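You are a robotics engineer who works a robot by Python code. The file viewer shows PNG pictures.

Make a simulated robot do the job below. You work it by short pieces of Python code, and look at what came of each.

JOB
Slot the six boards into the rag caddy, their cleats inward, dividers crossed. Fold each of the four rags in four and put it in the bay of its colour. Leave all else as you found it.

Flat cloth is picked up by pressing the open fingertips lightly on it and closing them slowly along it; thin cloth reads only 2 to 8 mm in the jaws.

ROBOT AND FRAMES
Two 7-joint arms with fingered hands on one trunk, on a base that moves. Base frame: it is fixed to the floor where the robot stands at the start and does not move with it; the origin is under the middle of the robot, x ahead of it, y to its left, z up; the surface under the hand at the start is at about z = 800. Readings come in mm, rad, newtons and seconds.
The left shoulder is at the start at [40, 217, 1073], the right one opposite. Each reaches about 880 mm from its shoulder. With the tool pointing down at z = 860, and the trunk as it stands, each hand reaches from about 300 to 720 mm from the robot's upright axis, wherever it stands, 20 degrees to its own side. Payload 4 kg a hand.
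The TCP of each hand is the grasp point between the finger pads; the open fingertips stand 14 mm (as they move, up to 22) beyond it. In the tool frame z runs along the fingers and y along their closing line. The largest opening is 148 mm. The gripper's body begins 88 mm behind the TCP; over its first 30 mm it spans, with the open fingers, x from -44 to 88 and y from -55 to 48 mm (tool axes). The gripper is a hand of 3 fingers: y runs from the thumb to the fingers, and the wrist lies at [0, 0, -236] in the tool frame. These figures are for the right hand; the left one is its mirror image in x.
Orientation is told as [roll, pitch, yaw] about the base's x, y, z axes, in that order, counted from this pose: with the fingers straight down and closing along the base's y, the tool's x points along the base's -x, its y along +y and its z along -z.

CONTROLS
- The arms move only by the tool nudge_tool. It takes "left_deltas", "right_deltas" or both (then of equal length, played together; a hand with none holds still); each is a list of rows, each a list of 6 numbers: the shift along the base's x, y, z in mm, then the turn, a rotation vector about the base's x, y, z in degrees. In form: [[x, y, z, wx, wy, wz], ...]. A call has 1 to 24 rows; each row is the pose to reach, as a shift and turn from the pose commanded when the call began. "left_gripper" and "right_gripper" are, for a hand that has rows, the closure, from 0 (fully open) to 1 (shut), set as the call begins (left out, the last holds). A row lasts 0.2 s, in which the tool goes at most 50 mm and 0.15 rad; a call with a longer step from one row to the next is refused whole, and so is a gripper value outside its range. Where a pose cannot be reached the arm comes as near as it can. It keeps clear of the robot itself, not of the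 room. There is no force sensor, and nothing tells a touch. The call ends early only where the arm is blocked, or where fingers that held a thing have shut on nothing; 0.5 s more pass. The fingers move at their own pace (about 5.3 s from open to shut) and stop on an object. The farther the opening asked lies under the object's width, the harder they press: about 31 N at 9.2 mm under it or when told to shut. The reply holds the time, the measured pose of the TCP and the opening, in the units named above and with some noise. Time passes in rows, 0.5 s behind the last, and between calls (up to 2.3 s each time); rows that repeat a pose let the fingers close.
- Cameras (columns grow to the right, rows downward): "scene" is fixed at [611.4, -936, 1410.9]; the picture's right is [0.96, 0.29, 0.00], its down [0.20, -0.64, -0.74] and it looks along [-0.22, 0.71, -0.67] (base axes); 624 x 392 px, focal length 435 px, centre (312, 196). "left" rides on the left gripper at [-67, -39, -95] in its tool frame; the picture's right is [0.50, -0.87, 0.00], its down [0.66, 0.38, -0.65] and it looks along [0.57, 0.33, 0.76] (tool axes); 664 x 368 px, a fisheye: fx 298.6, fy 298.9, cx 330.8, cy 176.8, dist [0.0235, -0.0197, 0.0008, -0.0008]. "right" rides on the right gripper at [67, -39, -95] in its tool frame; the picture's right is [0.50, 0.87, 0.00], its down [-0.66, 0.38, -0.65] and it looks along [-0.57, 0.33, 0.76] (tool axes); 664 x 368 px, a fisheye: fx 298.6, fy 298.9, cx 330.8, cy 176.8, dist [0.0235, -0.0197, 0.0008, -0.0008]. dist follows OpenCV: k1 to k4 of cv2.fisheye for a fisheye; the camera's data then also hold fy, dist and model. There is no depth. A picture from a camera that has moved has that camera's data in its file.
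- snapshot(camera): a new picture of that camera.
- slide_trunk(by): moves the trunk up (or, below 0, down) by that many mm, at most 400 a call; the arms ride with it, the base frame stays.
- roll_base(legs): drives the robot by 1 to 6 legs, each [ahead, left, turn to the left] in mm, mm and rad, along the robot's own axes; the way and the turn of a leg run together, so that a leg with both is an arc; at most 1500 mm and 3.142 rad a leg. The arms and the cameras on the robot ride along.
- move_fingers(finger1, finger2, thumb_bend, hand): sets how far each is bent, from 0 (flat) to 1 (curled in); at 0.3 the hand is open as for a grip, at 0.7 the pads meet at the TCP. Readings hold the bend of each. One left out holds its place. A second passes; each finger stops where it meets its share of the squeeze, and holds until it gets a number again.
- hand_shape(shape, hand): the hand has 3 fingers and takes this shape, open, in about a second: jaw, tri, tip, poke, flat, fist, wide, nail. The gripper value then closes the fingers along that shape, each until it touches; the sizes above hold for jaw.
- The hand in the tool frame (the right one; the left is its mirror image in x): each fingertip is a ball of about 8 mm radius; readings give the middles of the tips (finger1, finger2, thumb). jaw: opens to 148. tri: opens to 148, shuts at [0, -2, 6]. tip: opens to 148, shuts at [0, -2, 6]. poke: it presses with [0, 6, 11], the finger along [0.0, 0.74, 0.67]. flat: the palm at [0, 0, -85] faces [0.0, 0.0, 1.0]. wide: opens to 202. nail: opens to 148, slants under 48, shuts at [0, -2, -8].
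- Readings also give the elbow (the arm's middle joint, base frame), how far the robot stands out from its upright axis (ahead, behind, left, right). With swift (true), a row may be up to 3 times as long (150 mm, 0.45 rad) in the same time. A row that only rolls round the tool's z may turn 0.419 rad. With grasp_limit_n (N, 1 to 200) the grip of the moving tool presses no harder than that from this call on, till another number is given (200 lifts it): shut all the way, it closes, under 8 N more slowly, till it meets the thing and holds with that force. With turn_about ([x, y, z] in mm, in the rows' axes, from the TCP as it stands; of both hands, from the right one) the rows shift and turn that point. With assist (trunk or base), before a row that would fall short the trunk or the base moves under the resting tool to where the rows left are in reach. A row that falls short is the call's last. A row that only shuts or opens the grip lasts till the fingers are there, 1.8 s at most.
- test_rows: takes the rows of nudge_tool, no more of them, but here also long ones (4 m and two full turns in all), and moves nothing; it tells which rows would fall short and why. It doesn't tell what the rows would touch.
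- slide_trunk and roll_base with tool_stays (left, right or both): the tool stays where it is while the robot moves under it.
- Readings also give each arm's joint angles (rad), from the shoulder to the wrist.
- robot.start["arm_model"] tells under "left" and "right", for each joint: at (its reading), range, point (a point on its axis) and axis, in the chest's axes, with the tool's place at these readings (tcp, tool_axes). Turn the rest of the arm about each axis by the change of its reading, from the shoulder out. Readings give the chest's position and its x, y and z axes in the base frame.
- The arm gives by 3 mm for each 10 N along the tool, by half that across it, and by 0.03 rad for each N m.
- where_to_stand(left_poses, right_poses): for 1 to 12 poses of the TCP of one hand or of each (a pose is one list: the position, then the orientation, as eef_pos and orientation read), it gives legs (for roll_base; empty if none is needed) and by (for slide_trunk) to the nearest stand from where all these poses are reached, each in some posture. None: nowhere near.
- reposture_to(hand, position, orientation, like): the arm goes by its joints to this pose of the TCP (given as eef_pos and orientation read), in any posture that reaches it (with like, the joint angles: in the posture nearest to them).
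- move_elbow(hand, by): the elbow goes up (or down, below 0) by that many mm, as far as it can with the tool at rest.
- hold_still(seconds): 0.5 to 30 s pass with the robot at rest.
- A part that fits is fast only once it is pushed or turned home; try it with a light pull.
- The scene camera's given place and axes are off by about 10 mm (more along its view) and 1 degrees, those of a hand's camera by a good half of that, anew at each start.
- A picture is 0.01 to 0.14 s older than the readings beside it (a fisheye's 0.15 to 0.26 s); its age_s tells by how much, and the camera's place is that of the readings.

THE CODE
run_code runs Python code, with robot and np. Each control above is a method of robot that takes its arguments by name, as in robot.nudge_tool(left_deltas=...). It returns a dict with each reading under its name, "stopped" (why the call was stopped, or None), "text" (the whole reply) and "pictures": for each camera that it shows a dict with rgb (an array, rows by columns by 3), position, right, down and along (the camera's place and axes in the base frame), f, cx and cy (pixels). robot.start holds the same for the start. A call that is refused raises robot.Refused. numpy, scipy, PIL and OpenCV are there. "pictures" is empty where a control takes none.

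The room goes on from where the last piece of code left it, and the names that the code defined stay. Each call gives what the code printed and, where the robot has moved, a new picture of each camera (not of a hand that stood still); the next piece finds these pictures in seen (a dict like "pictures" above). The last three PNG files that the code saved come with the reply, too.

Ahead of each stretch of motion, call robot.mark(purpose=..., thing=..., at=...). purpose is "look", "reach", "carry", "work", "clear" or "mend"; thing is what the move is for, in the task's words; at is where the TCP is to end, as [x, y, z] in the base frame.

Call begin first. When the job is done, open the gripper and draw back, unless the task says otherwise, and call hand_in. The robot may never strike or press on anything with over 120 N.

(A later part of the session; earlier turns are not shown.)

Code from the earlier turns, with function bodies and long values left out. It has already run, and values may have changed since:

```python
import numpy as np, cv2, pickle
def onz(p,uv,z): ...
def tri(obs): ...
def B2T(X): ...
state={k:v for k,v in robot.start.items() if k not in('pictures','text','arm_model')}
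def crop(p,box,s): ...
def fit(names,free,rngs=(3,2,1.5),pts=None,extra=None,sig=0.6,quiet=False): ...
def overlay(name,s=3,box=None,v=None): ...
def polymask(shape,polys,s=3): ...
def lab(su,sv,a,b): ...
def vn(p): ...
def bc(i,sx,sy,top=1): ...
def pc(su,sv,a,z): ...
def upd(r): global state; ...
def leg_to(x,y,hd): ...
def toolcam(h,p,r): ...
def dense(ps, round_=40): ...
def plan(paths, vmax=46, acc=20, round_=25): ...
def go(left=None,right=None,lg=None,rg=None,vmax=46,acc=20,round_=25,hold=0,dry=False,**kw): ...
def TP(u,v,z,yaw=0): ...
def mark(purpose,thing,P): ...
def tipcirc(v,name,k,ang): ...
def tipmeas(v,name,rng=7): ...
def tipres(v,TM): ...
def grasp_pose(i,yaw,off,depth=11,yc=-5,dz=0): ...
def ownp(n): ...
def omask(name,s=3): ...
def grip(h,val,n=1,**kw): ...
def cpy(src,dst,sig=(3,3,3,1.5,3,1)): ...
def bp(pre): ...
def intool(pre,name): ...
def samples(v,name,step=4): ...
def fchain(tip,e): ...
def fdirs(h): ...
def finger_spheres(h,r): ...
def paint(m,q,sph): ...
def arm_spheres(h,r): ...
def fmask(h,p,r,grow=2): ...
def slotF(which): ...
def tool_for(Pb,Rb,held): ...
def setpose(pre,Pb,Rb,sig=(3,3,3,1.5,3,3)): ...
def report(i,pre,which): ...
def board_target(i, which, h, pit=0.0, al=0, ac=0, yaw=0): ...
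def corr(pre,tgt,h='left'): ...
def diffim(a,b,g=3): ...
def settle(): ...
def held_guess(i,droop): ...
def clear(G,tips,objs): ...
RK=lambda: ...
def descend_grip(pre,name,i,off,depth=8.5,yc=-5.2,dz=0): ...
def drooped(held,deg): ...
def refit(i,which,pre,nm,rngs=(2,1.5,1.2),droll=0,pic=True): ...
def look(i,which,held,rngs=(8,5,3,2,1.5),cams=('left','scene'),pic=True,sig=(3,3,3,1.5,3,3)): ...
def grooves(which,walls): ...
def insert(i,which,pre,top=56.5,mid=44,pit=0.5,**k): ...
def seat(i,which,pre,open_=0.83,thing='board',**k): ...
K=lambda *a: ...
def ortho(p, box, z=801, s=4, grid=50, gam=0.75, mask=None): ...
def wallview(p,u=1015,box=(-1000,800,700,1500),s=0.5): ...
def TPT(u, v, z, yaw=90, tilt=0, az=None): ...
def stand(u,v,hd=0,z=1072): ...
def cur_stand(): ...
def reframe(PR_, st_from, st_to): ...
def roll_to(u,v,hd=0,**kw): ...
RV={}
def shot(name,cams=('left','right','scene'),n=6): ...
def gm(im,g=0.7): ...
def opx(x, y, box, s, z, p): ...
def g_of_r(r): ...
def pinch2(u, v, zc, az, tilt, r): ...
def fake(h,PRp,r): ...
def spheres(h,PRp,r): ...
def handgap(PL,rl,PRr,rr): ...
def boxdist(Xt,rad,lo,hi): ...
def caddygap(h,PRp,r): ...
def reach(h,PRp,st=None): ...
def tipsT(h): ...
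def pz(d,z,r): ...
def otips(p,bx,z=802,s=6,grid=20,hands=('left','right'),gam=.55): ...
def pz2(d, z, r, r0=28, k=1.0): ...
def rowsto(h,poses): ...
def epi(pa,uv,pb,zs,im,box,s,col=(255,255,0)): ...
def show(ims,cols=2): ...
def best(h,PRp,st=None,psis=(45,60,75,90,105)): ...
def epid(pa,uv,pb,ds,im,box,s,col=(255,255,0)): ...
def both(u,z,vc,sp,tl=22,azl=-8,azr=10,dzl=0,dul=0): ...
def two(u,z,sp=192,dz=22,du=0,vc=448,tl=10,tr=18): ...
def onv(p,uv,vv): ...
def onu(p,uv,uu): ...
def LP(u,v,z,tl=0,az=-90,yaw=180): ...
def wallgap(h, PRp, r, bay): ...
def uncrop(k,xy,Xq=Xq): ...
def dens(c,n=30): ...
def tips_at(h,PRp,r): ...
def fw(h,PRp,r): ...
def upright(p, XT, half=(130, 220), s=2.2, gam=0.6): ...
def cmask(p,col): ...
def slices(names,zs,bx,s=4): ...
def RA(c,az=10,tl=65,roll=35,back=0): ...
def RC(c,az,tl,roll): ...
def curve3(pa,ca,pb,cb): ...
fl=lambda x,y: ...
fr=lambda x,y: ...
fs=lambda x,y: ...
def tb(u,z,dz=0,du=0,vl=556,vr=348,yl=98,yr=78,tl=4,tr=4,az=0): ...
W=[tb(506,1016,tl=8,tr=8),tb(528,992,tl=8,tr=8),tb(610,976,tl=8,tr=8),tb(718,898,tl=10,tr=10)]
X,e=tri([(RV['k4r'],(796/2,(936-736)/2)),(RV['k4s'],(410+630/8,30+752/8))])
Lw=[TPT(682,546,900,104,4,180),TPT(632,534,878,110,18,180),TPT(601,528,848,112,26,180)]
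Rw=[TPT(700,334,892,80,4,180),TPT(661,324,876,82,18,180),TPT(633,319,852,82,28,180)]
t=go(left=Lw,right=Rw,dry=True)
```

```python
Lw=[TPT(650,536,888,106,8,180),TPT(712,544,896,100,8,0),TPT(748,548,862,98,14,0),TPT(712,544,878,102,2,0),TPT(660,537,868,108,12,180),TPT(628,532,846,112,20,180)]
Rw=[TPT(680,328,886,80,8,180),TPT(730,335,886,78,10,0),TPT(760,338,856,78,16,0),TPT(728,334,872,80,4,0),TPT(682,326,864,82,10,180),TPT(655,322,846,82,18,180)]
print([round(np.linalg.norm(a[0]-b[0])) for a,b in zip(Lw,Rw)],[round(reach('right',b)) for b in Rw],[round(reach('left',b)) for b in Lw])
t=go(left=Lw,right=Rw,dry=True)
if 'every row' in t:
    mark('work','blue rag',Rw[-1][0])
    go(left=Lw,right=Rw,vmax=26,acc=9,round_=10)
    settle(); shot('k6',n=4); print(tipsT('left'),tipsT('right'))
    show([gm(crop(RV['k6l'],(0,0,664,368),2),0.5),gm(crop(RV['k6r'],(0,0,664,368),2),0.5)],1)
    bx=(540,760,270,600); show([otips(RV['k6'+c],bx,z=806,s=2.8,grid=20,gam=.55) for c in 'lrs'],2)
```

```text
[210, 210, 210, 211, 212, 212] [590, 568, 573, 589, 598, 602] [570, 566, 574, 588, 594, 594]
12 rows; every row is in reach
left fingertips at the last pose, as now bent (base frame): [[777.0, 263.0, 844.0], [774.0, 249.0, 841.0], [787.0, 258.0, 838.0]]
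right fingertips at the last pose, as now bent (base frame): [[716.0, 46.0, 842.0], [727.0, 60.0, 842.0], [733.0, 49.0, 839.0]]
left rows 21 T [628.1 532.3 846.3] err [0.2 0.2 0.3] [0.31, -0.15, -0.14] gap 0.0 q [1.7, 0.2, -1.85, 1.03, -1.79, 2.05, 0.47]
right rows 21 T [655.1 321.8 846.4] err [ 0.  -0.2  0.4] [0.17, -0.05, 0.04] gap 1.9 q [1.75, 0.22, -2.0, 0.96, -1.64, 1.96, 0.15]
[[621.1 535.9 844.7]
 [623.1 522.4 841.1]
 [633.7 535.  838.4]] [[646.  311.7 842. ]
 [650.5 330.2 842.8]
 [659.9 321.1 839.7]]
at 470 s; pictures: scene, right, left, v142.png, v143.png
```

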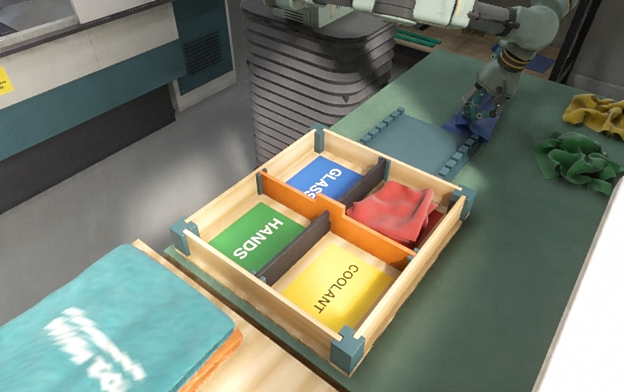

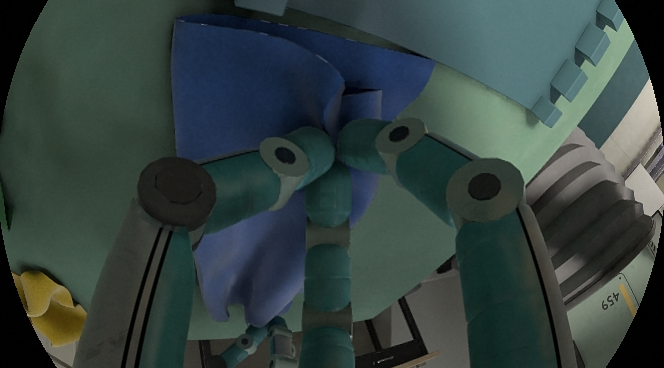

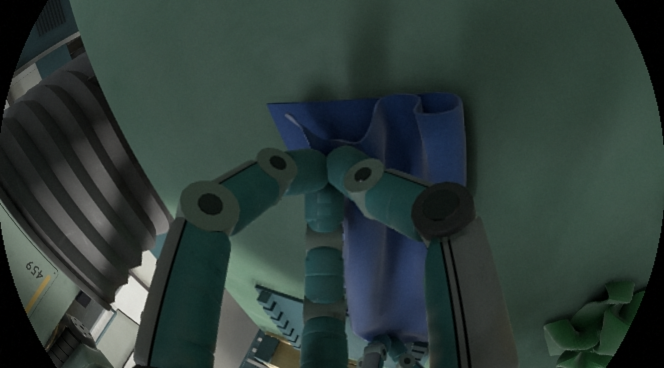

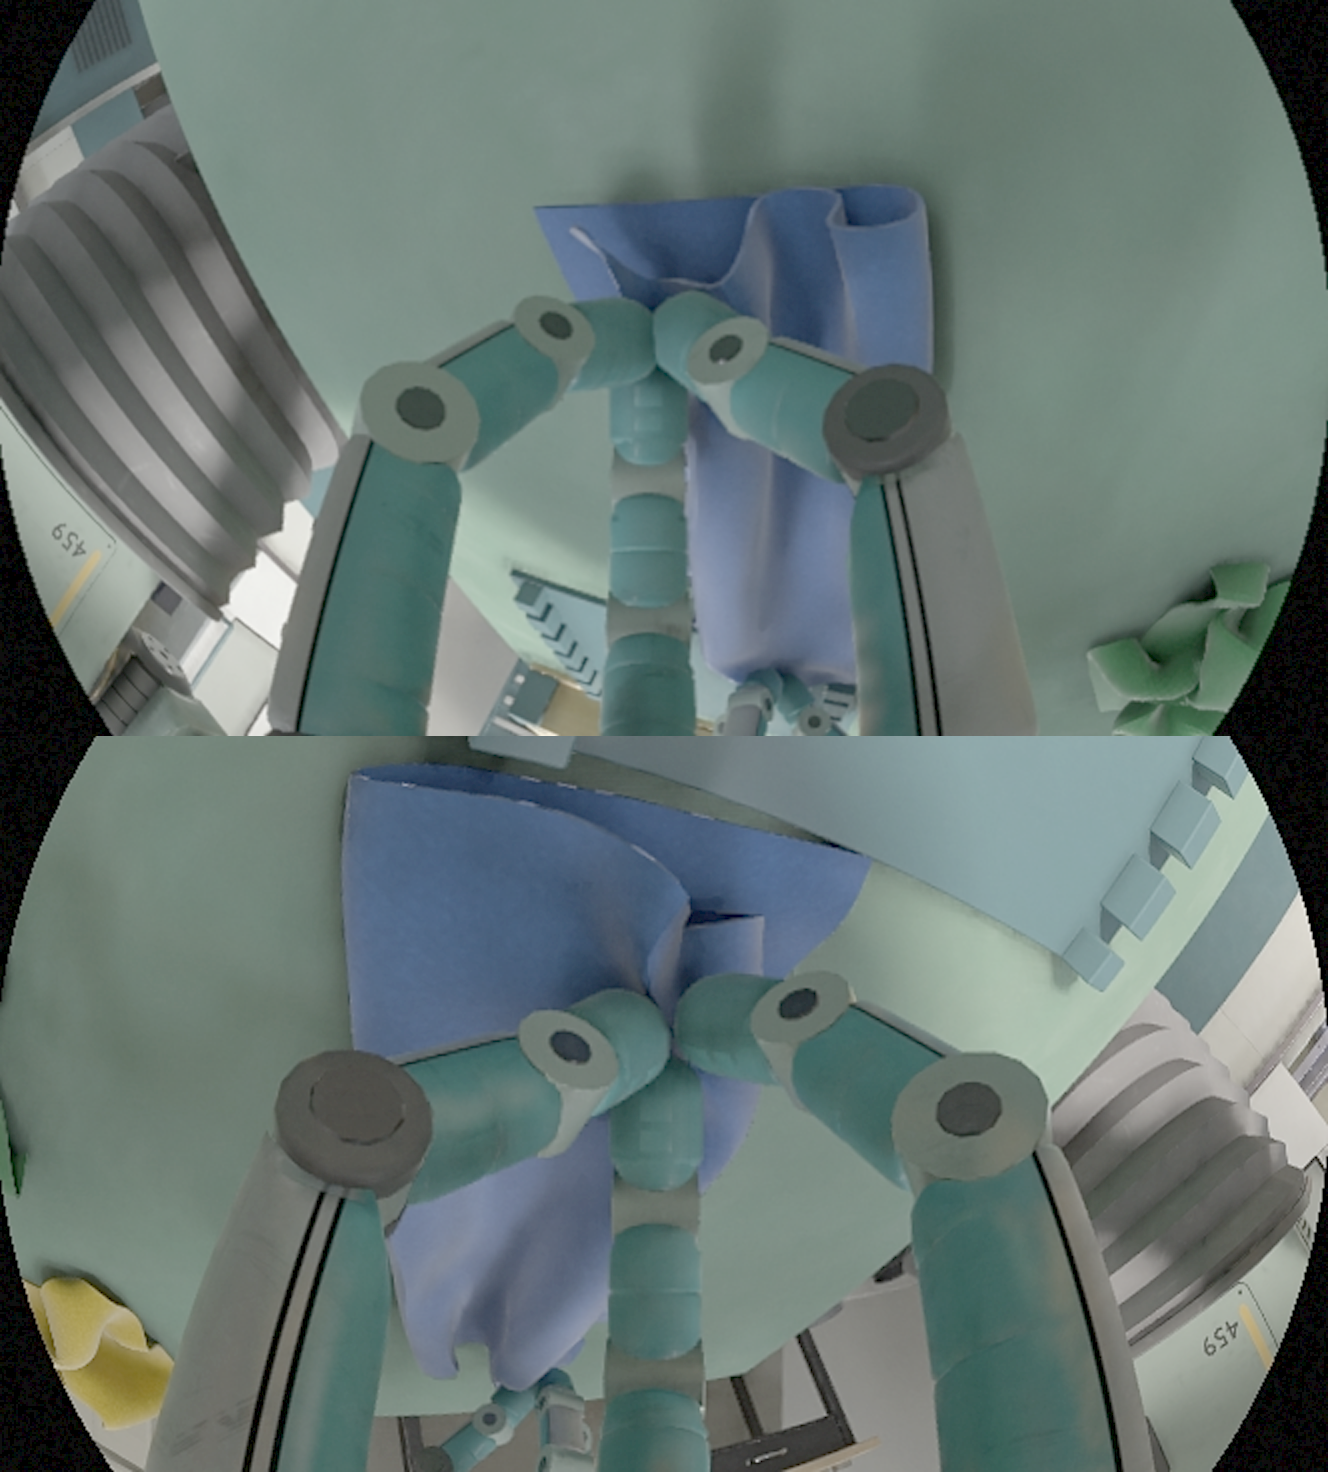

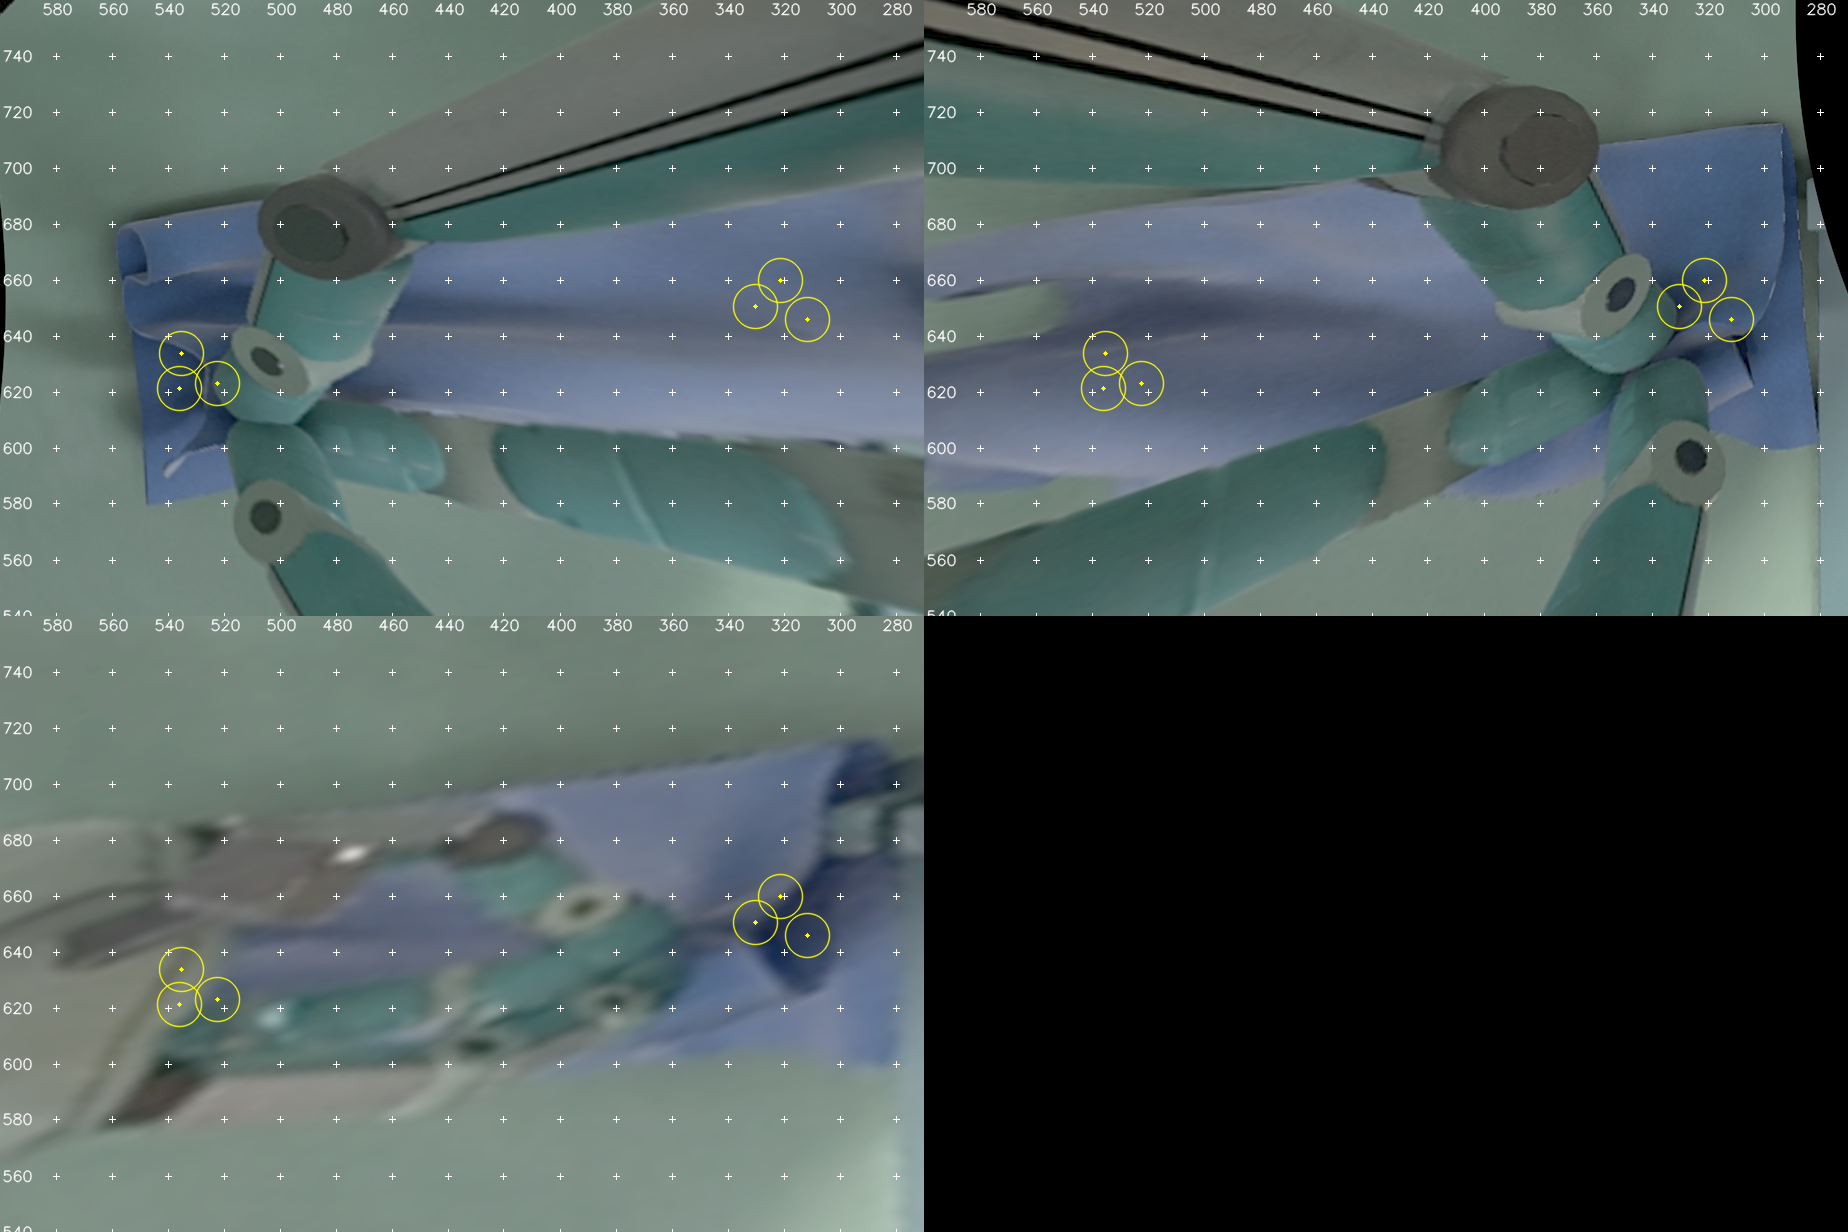

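```python
shot('m0')
show([gm(RV['m0l']['rgb'],.6),gm(RV['m0r']['rgb'],.6),gm(RV['m0s']['rgb'],.7)],2)
bx=(540,780,250,600)
show([otips(RV['m0l'],bx,803,2.6,20),otips(RV['m0r'],bx,803,2.6,20),otips(RV['m0s'],bx,803,2.6,20)],2)
print(tipsT('left'),tipsT('right'))
print([k for k in state.keys()])
```

```text
[[621.1 535.9 844.7]
 [623.1 522.4 841.1]
 [633.7 535.  838.4]] [[646.  311.7 842. ]
 [650.5 330.2 842.8]
 [659.9 321.1 839.7]]
['stopped', 'time', 'left_eef_pos', 'left_orientation', 'left_finger_gap', 'left_shape', 'left_bend', 'left_fingertips', 'left_joint angles', 'left_elbow', 'right_eef_pos', 'right_orientation', 'right_finger_gap', 'right_shape', 'right_bend', 'right_fingertips', 'right_joint angles', 'right_elbow', 'trunk travel left (down, up)', 'robot x, y, heading', 'stands out', 'chest position', 'chest axes', "left joints allow a turn about the tool's z of", "right joints allow a turn about the tool's z of", 'stopped in row 6 (left hand)']
at 470 s; pictures: v144.png, v145.png
```

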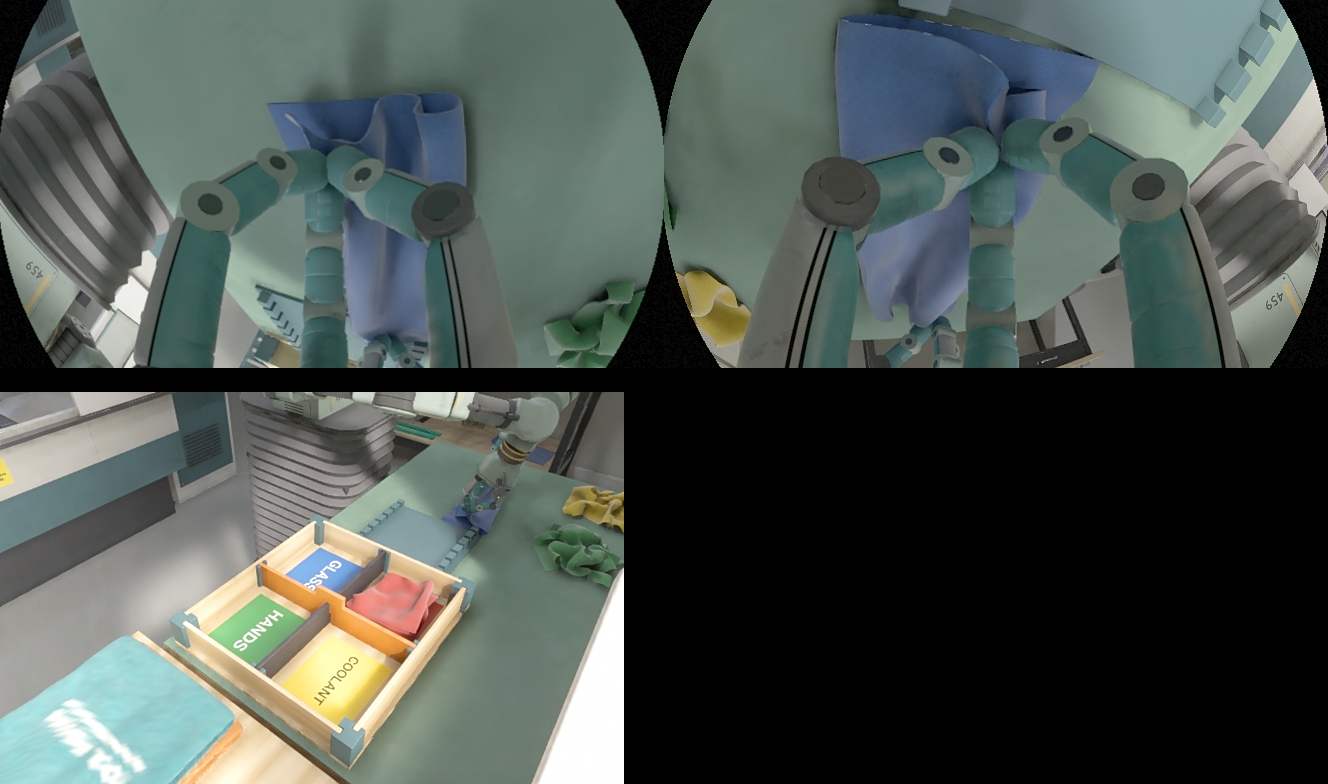

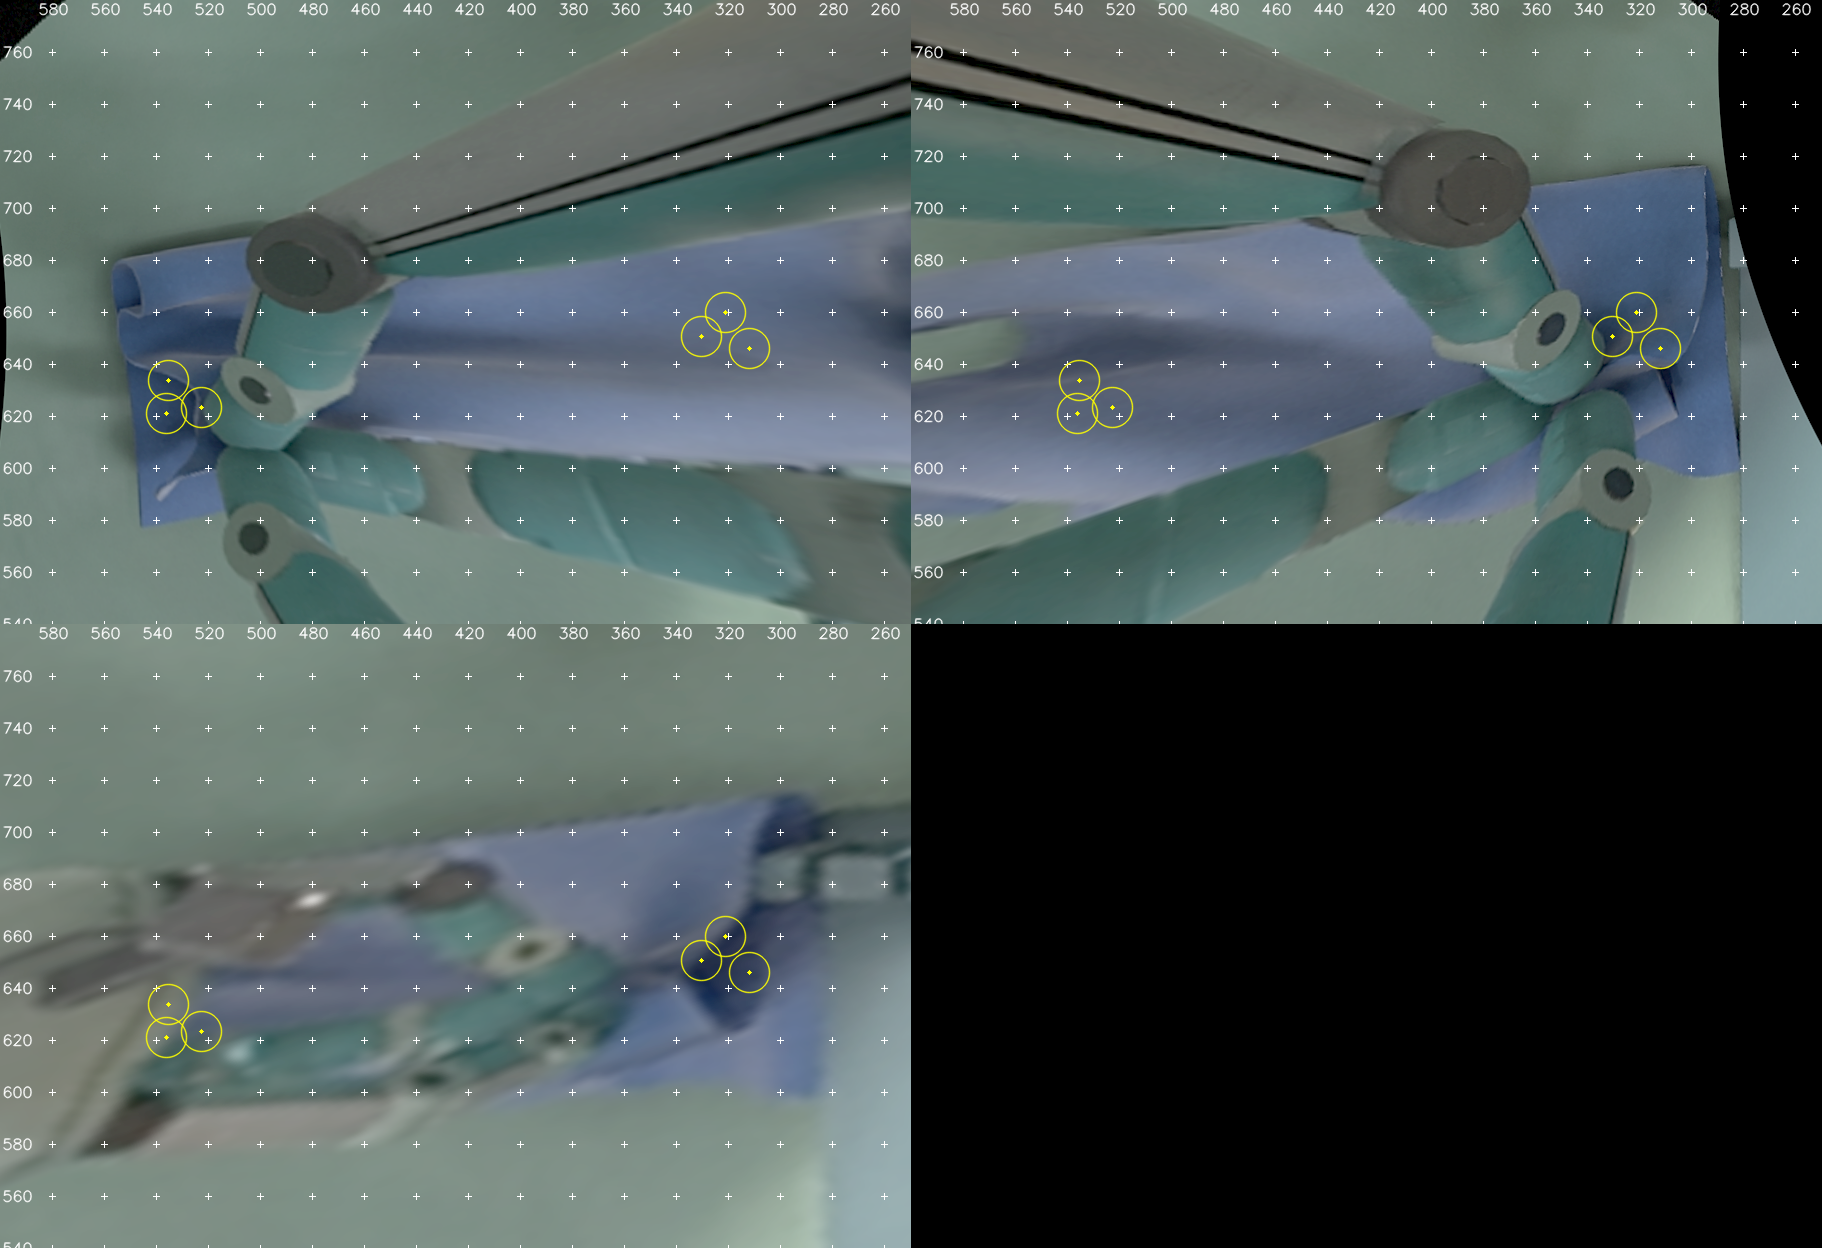

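```python
show([crop(RV['m0l'],(250,70,490,230),4),crop(RV['m0r'],(160,0,450,170),3.3)],2)
```

```text
scaled 0.99
at 470 s; pictures: v146.png
```

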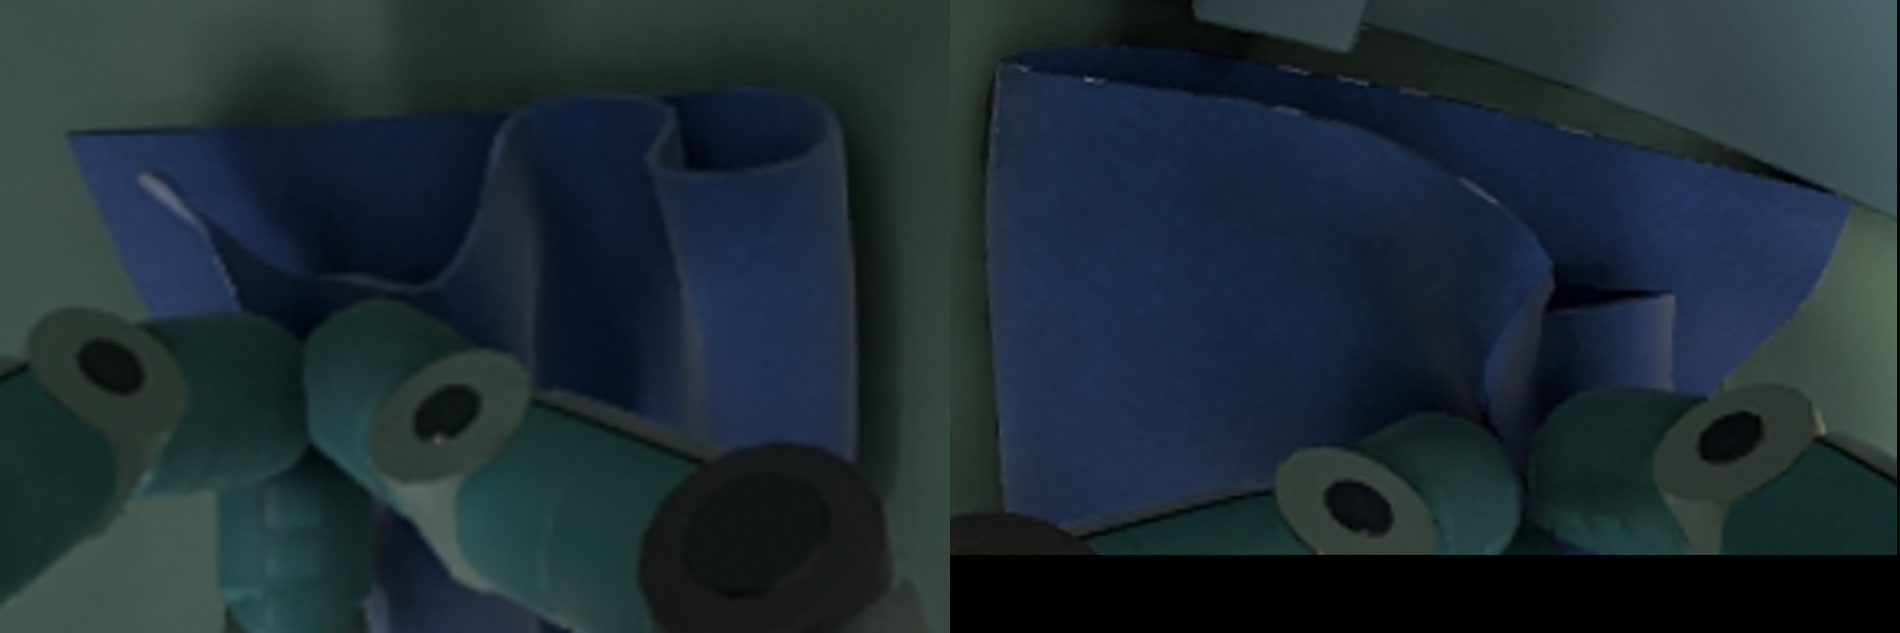

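```python
L=TPT(615,534,830,112,20,180); Rr=TPT(646,321,830,82,18,180)
mark('work','blue rag',L[0])
go(left=[L],right=[Rr],vmax=12,acc=8)
settle(); shot('m1')
show([gm(crop(RV['m1l'],(230,40,520,230),3.2),.7),gm(crop(RV['m1r'],(140,0,470,190),2.9),.7)],2)
bx=(540,780,250,600)
show([otips(RV['m1l'],bx,803,2.6,20),otips(RV['m1r'],bx,803,2.6,20)],2)
```

```text
left rows 3 T [614.5 534.4 829.4] err [-0.2  0.6 -0.6] [-0.25, 0.26, 0.32] gap 0.0 q [1.66, 0.25, -1.82, 1.13, -1.79, 2.0, 0.56]
right rows 3 T [646.3 321.4 829.7] err [ 0.4  0.3 -0.3] [0.17, -0.05, 0.04] gap 1.9 q [1.73, 0.25, -1.99, 1.03, -1.65, 1.91, 0.22]
scaled 0.993
at 472 s; pictures: scene, right, left, v147.png, v148.png
```

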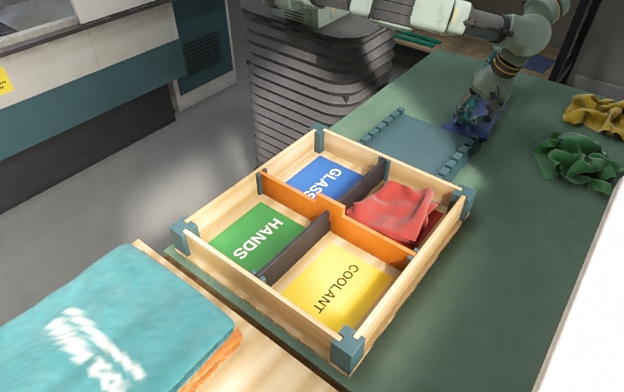

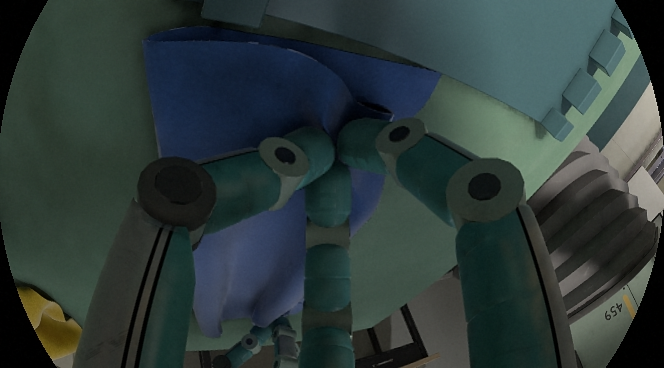

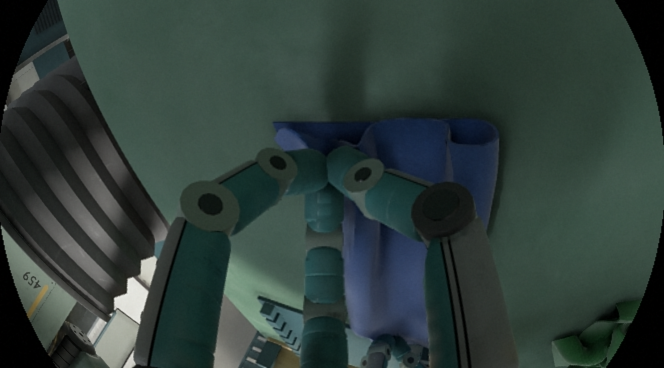

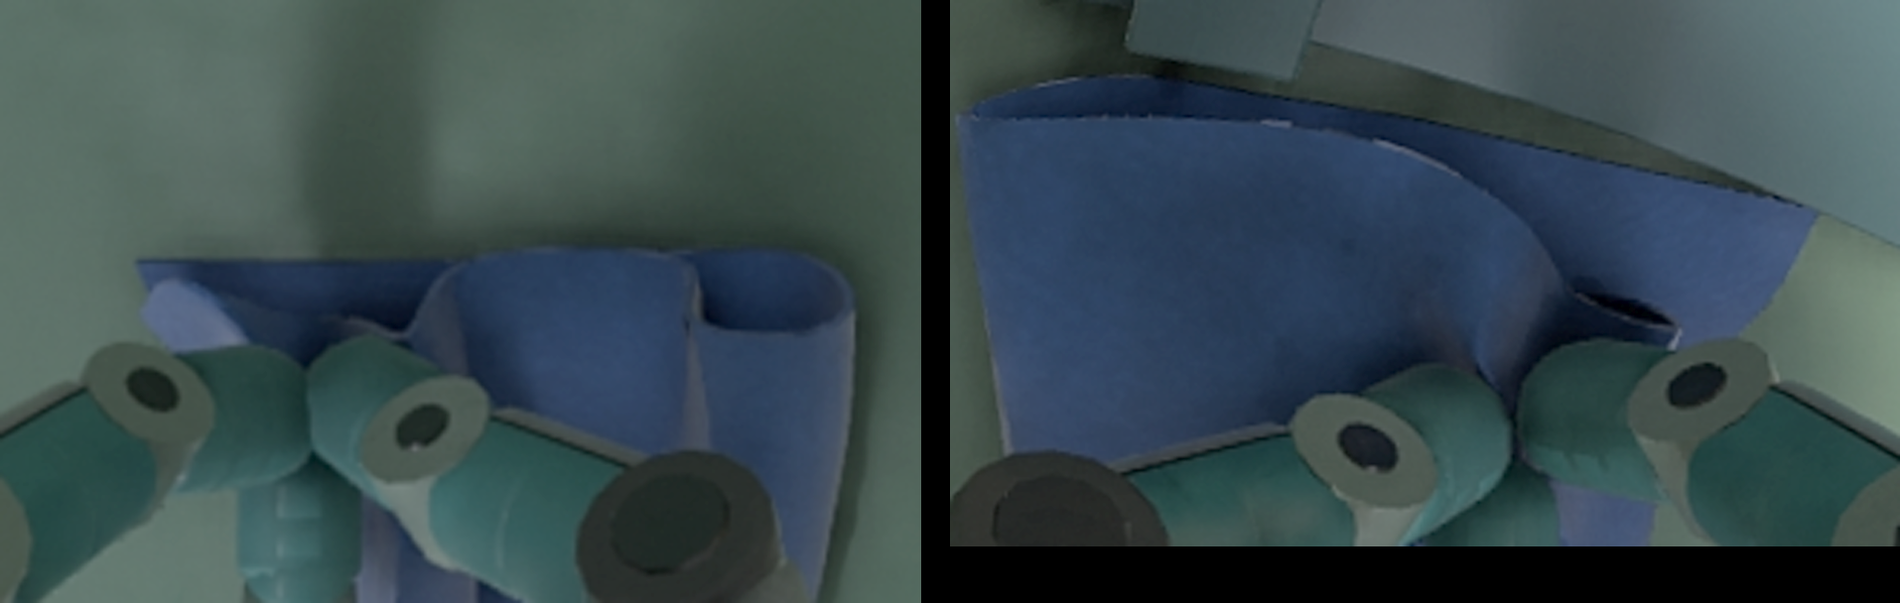

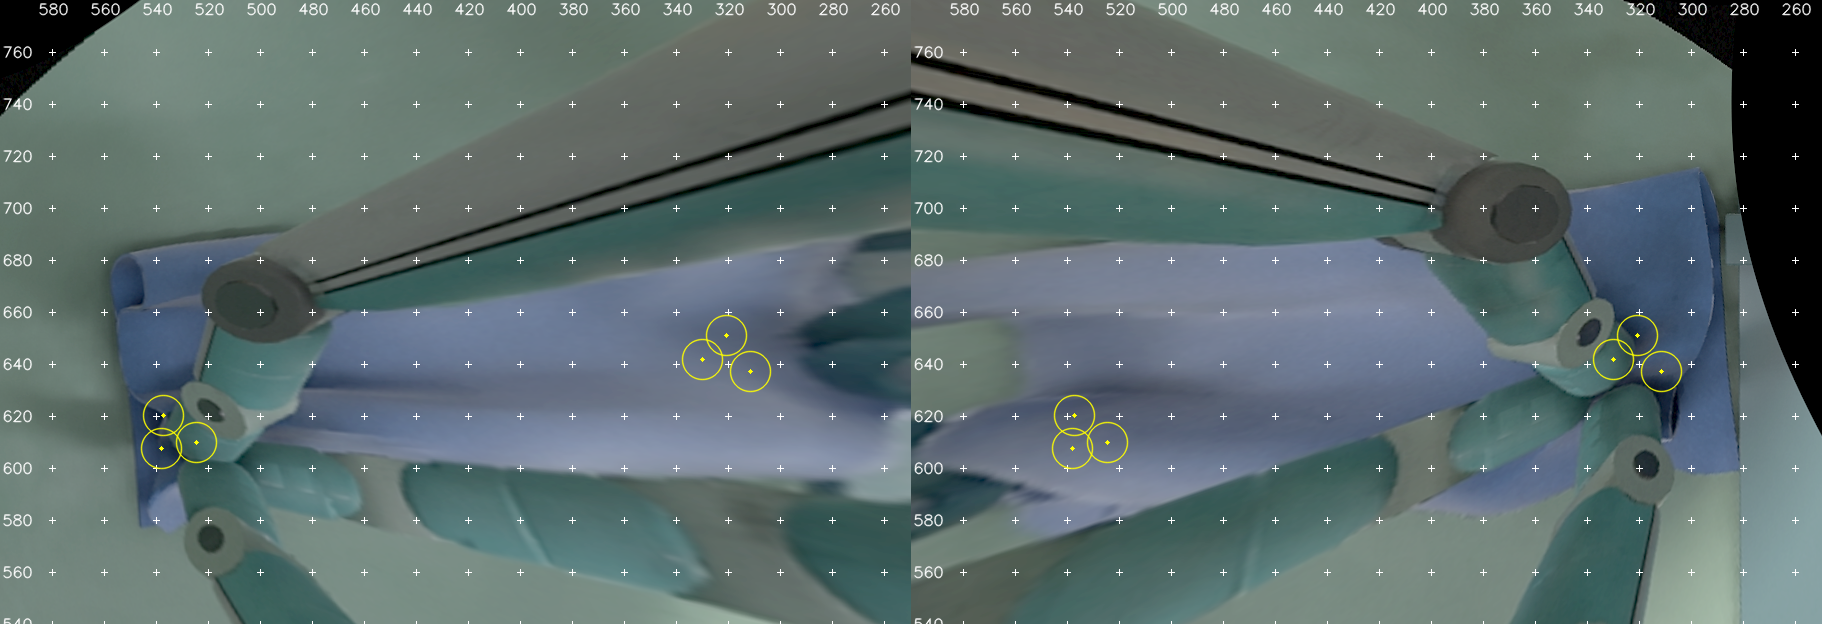

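```python
Lh=LP(630,520,905,4); Rh=TPT(625,300,965,85,8,0)
mark('clear','blue rag',Lh[0])
L1=TPT(615,534,833,112,20,180); R1=TPT(646,321,833,82,18,180)
g=g_of_r(27)
r=upd(robot.nudge_tool(left_deltas=[[0,0,1.5*i,0,0,0] for i in range(1,5)],right_deltas=[[0,0,1.5*i,0,0,0] for i in range(1,5)],left_gripper=g,right_gripper=g))
print(state['left_finger_gap'],state['right_finger_gap'])
L2=TPT(617,534,872,118,16,180); R2=TPT(646,321,875,82,15,180)
go(left=[L2,Lh],right=[R2,Rh],dry=True)
go(left=[L2,Lh],right=[R2,Rh],vmax=35,acc=12)
settle(); shot('m2')
show([gm(RV['m2l']['rgb'],.6),gm(RV['m2r']['rgb'],.6)],2)
bx=(540,780,250,600)
show([otips(RV['m2l'],bx,804,2.6,20),otips(RV['m2r'],bx,804,2.6,20)],2)
```

```text
39.4 38.4
11 rows; every row is in reach
left fingertips at the last pose, as now bent (base frame): [[752.0, 241.0, 902.0], [796.0, 222.0, 900.0], [789.0, 269.0, 898.0]]
right fingertips at the last pose, as now bent (base frame): [[669.0, 27.0, 957.0], [691.0, 70.0, 957.0], [716.0, 30.0, 963.0]]
left rows 14 T [629.8 520.1 905.6] err [-0.2  0.2  0.6] [-0.05, 0.21, -0.17] gap 39.4 q [1.72, 0.38, -1.57, 1.48, -2.03, 1.92, 2.04]
right rows 14 T [624.7 299.5 965.1] err [-0.5 -0.3  0.1] [-0.42, -0.17, -0.22] gap 38.4 q [2.04, 0.53, -1.86, 1.68, -1.84, 1.72, 0.67]
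at 477 s; pictures: scene, right, left, v149.png, v150.png
```

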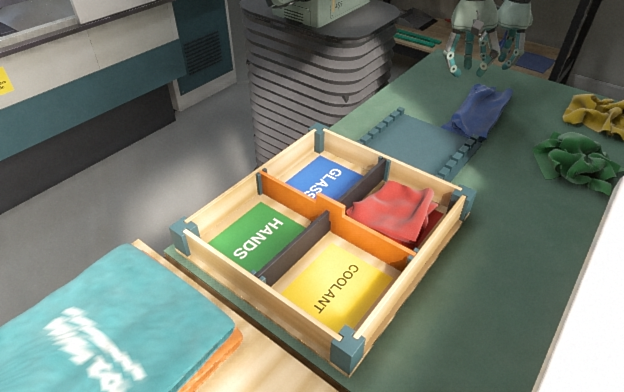

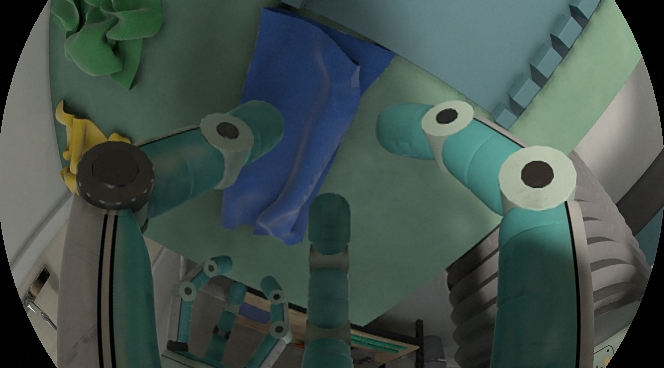

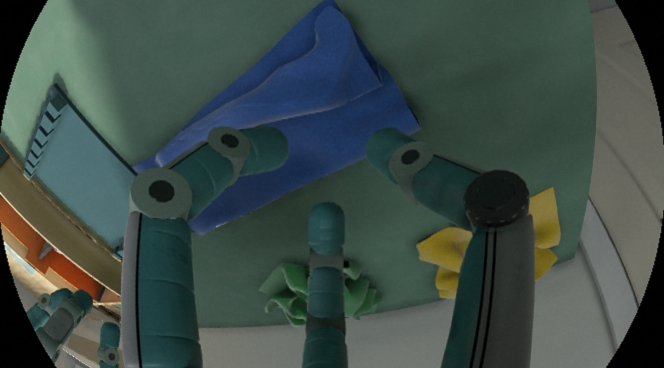

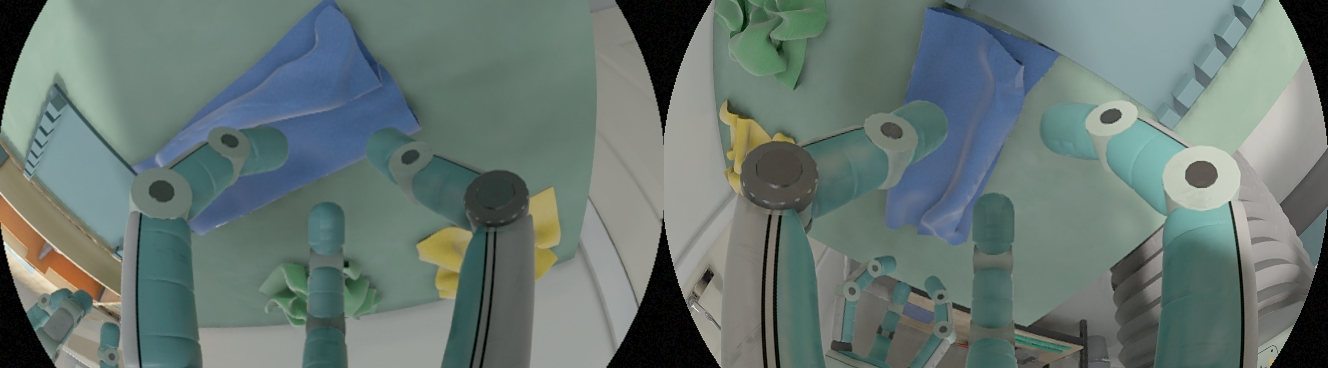

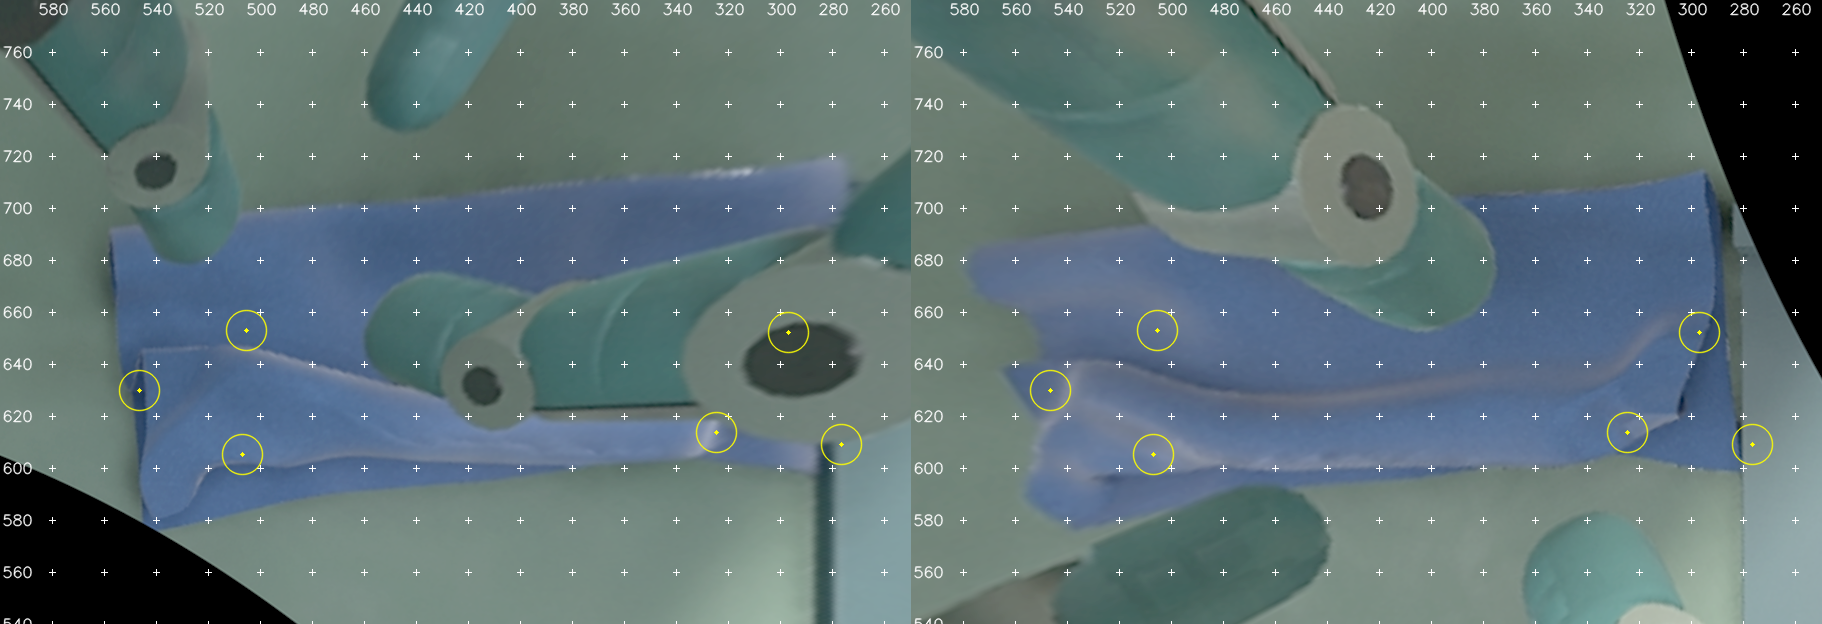

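```python
show([gm(crop(RV['m2l'],(130,0,450,240),4),.6)],1)
show([gm(crop(RV['m2r'],(200,0,420,260),4.2),.6),gm(crop(RV['m2s'],(420,60,540,160),8),.6)],2)
```

```text
scaled 0.99
at 477 s; pictures: v151.png, v152.png
```

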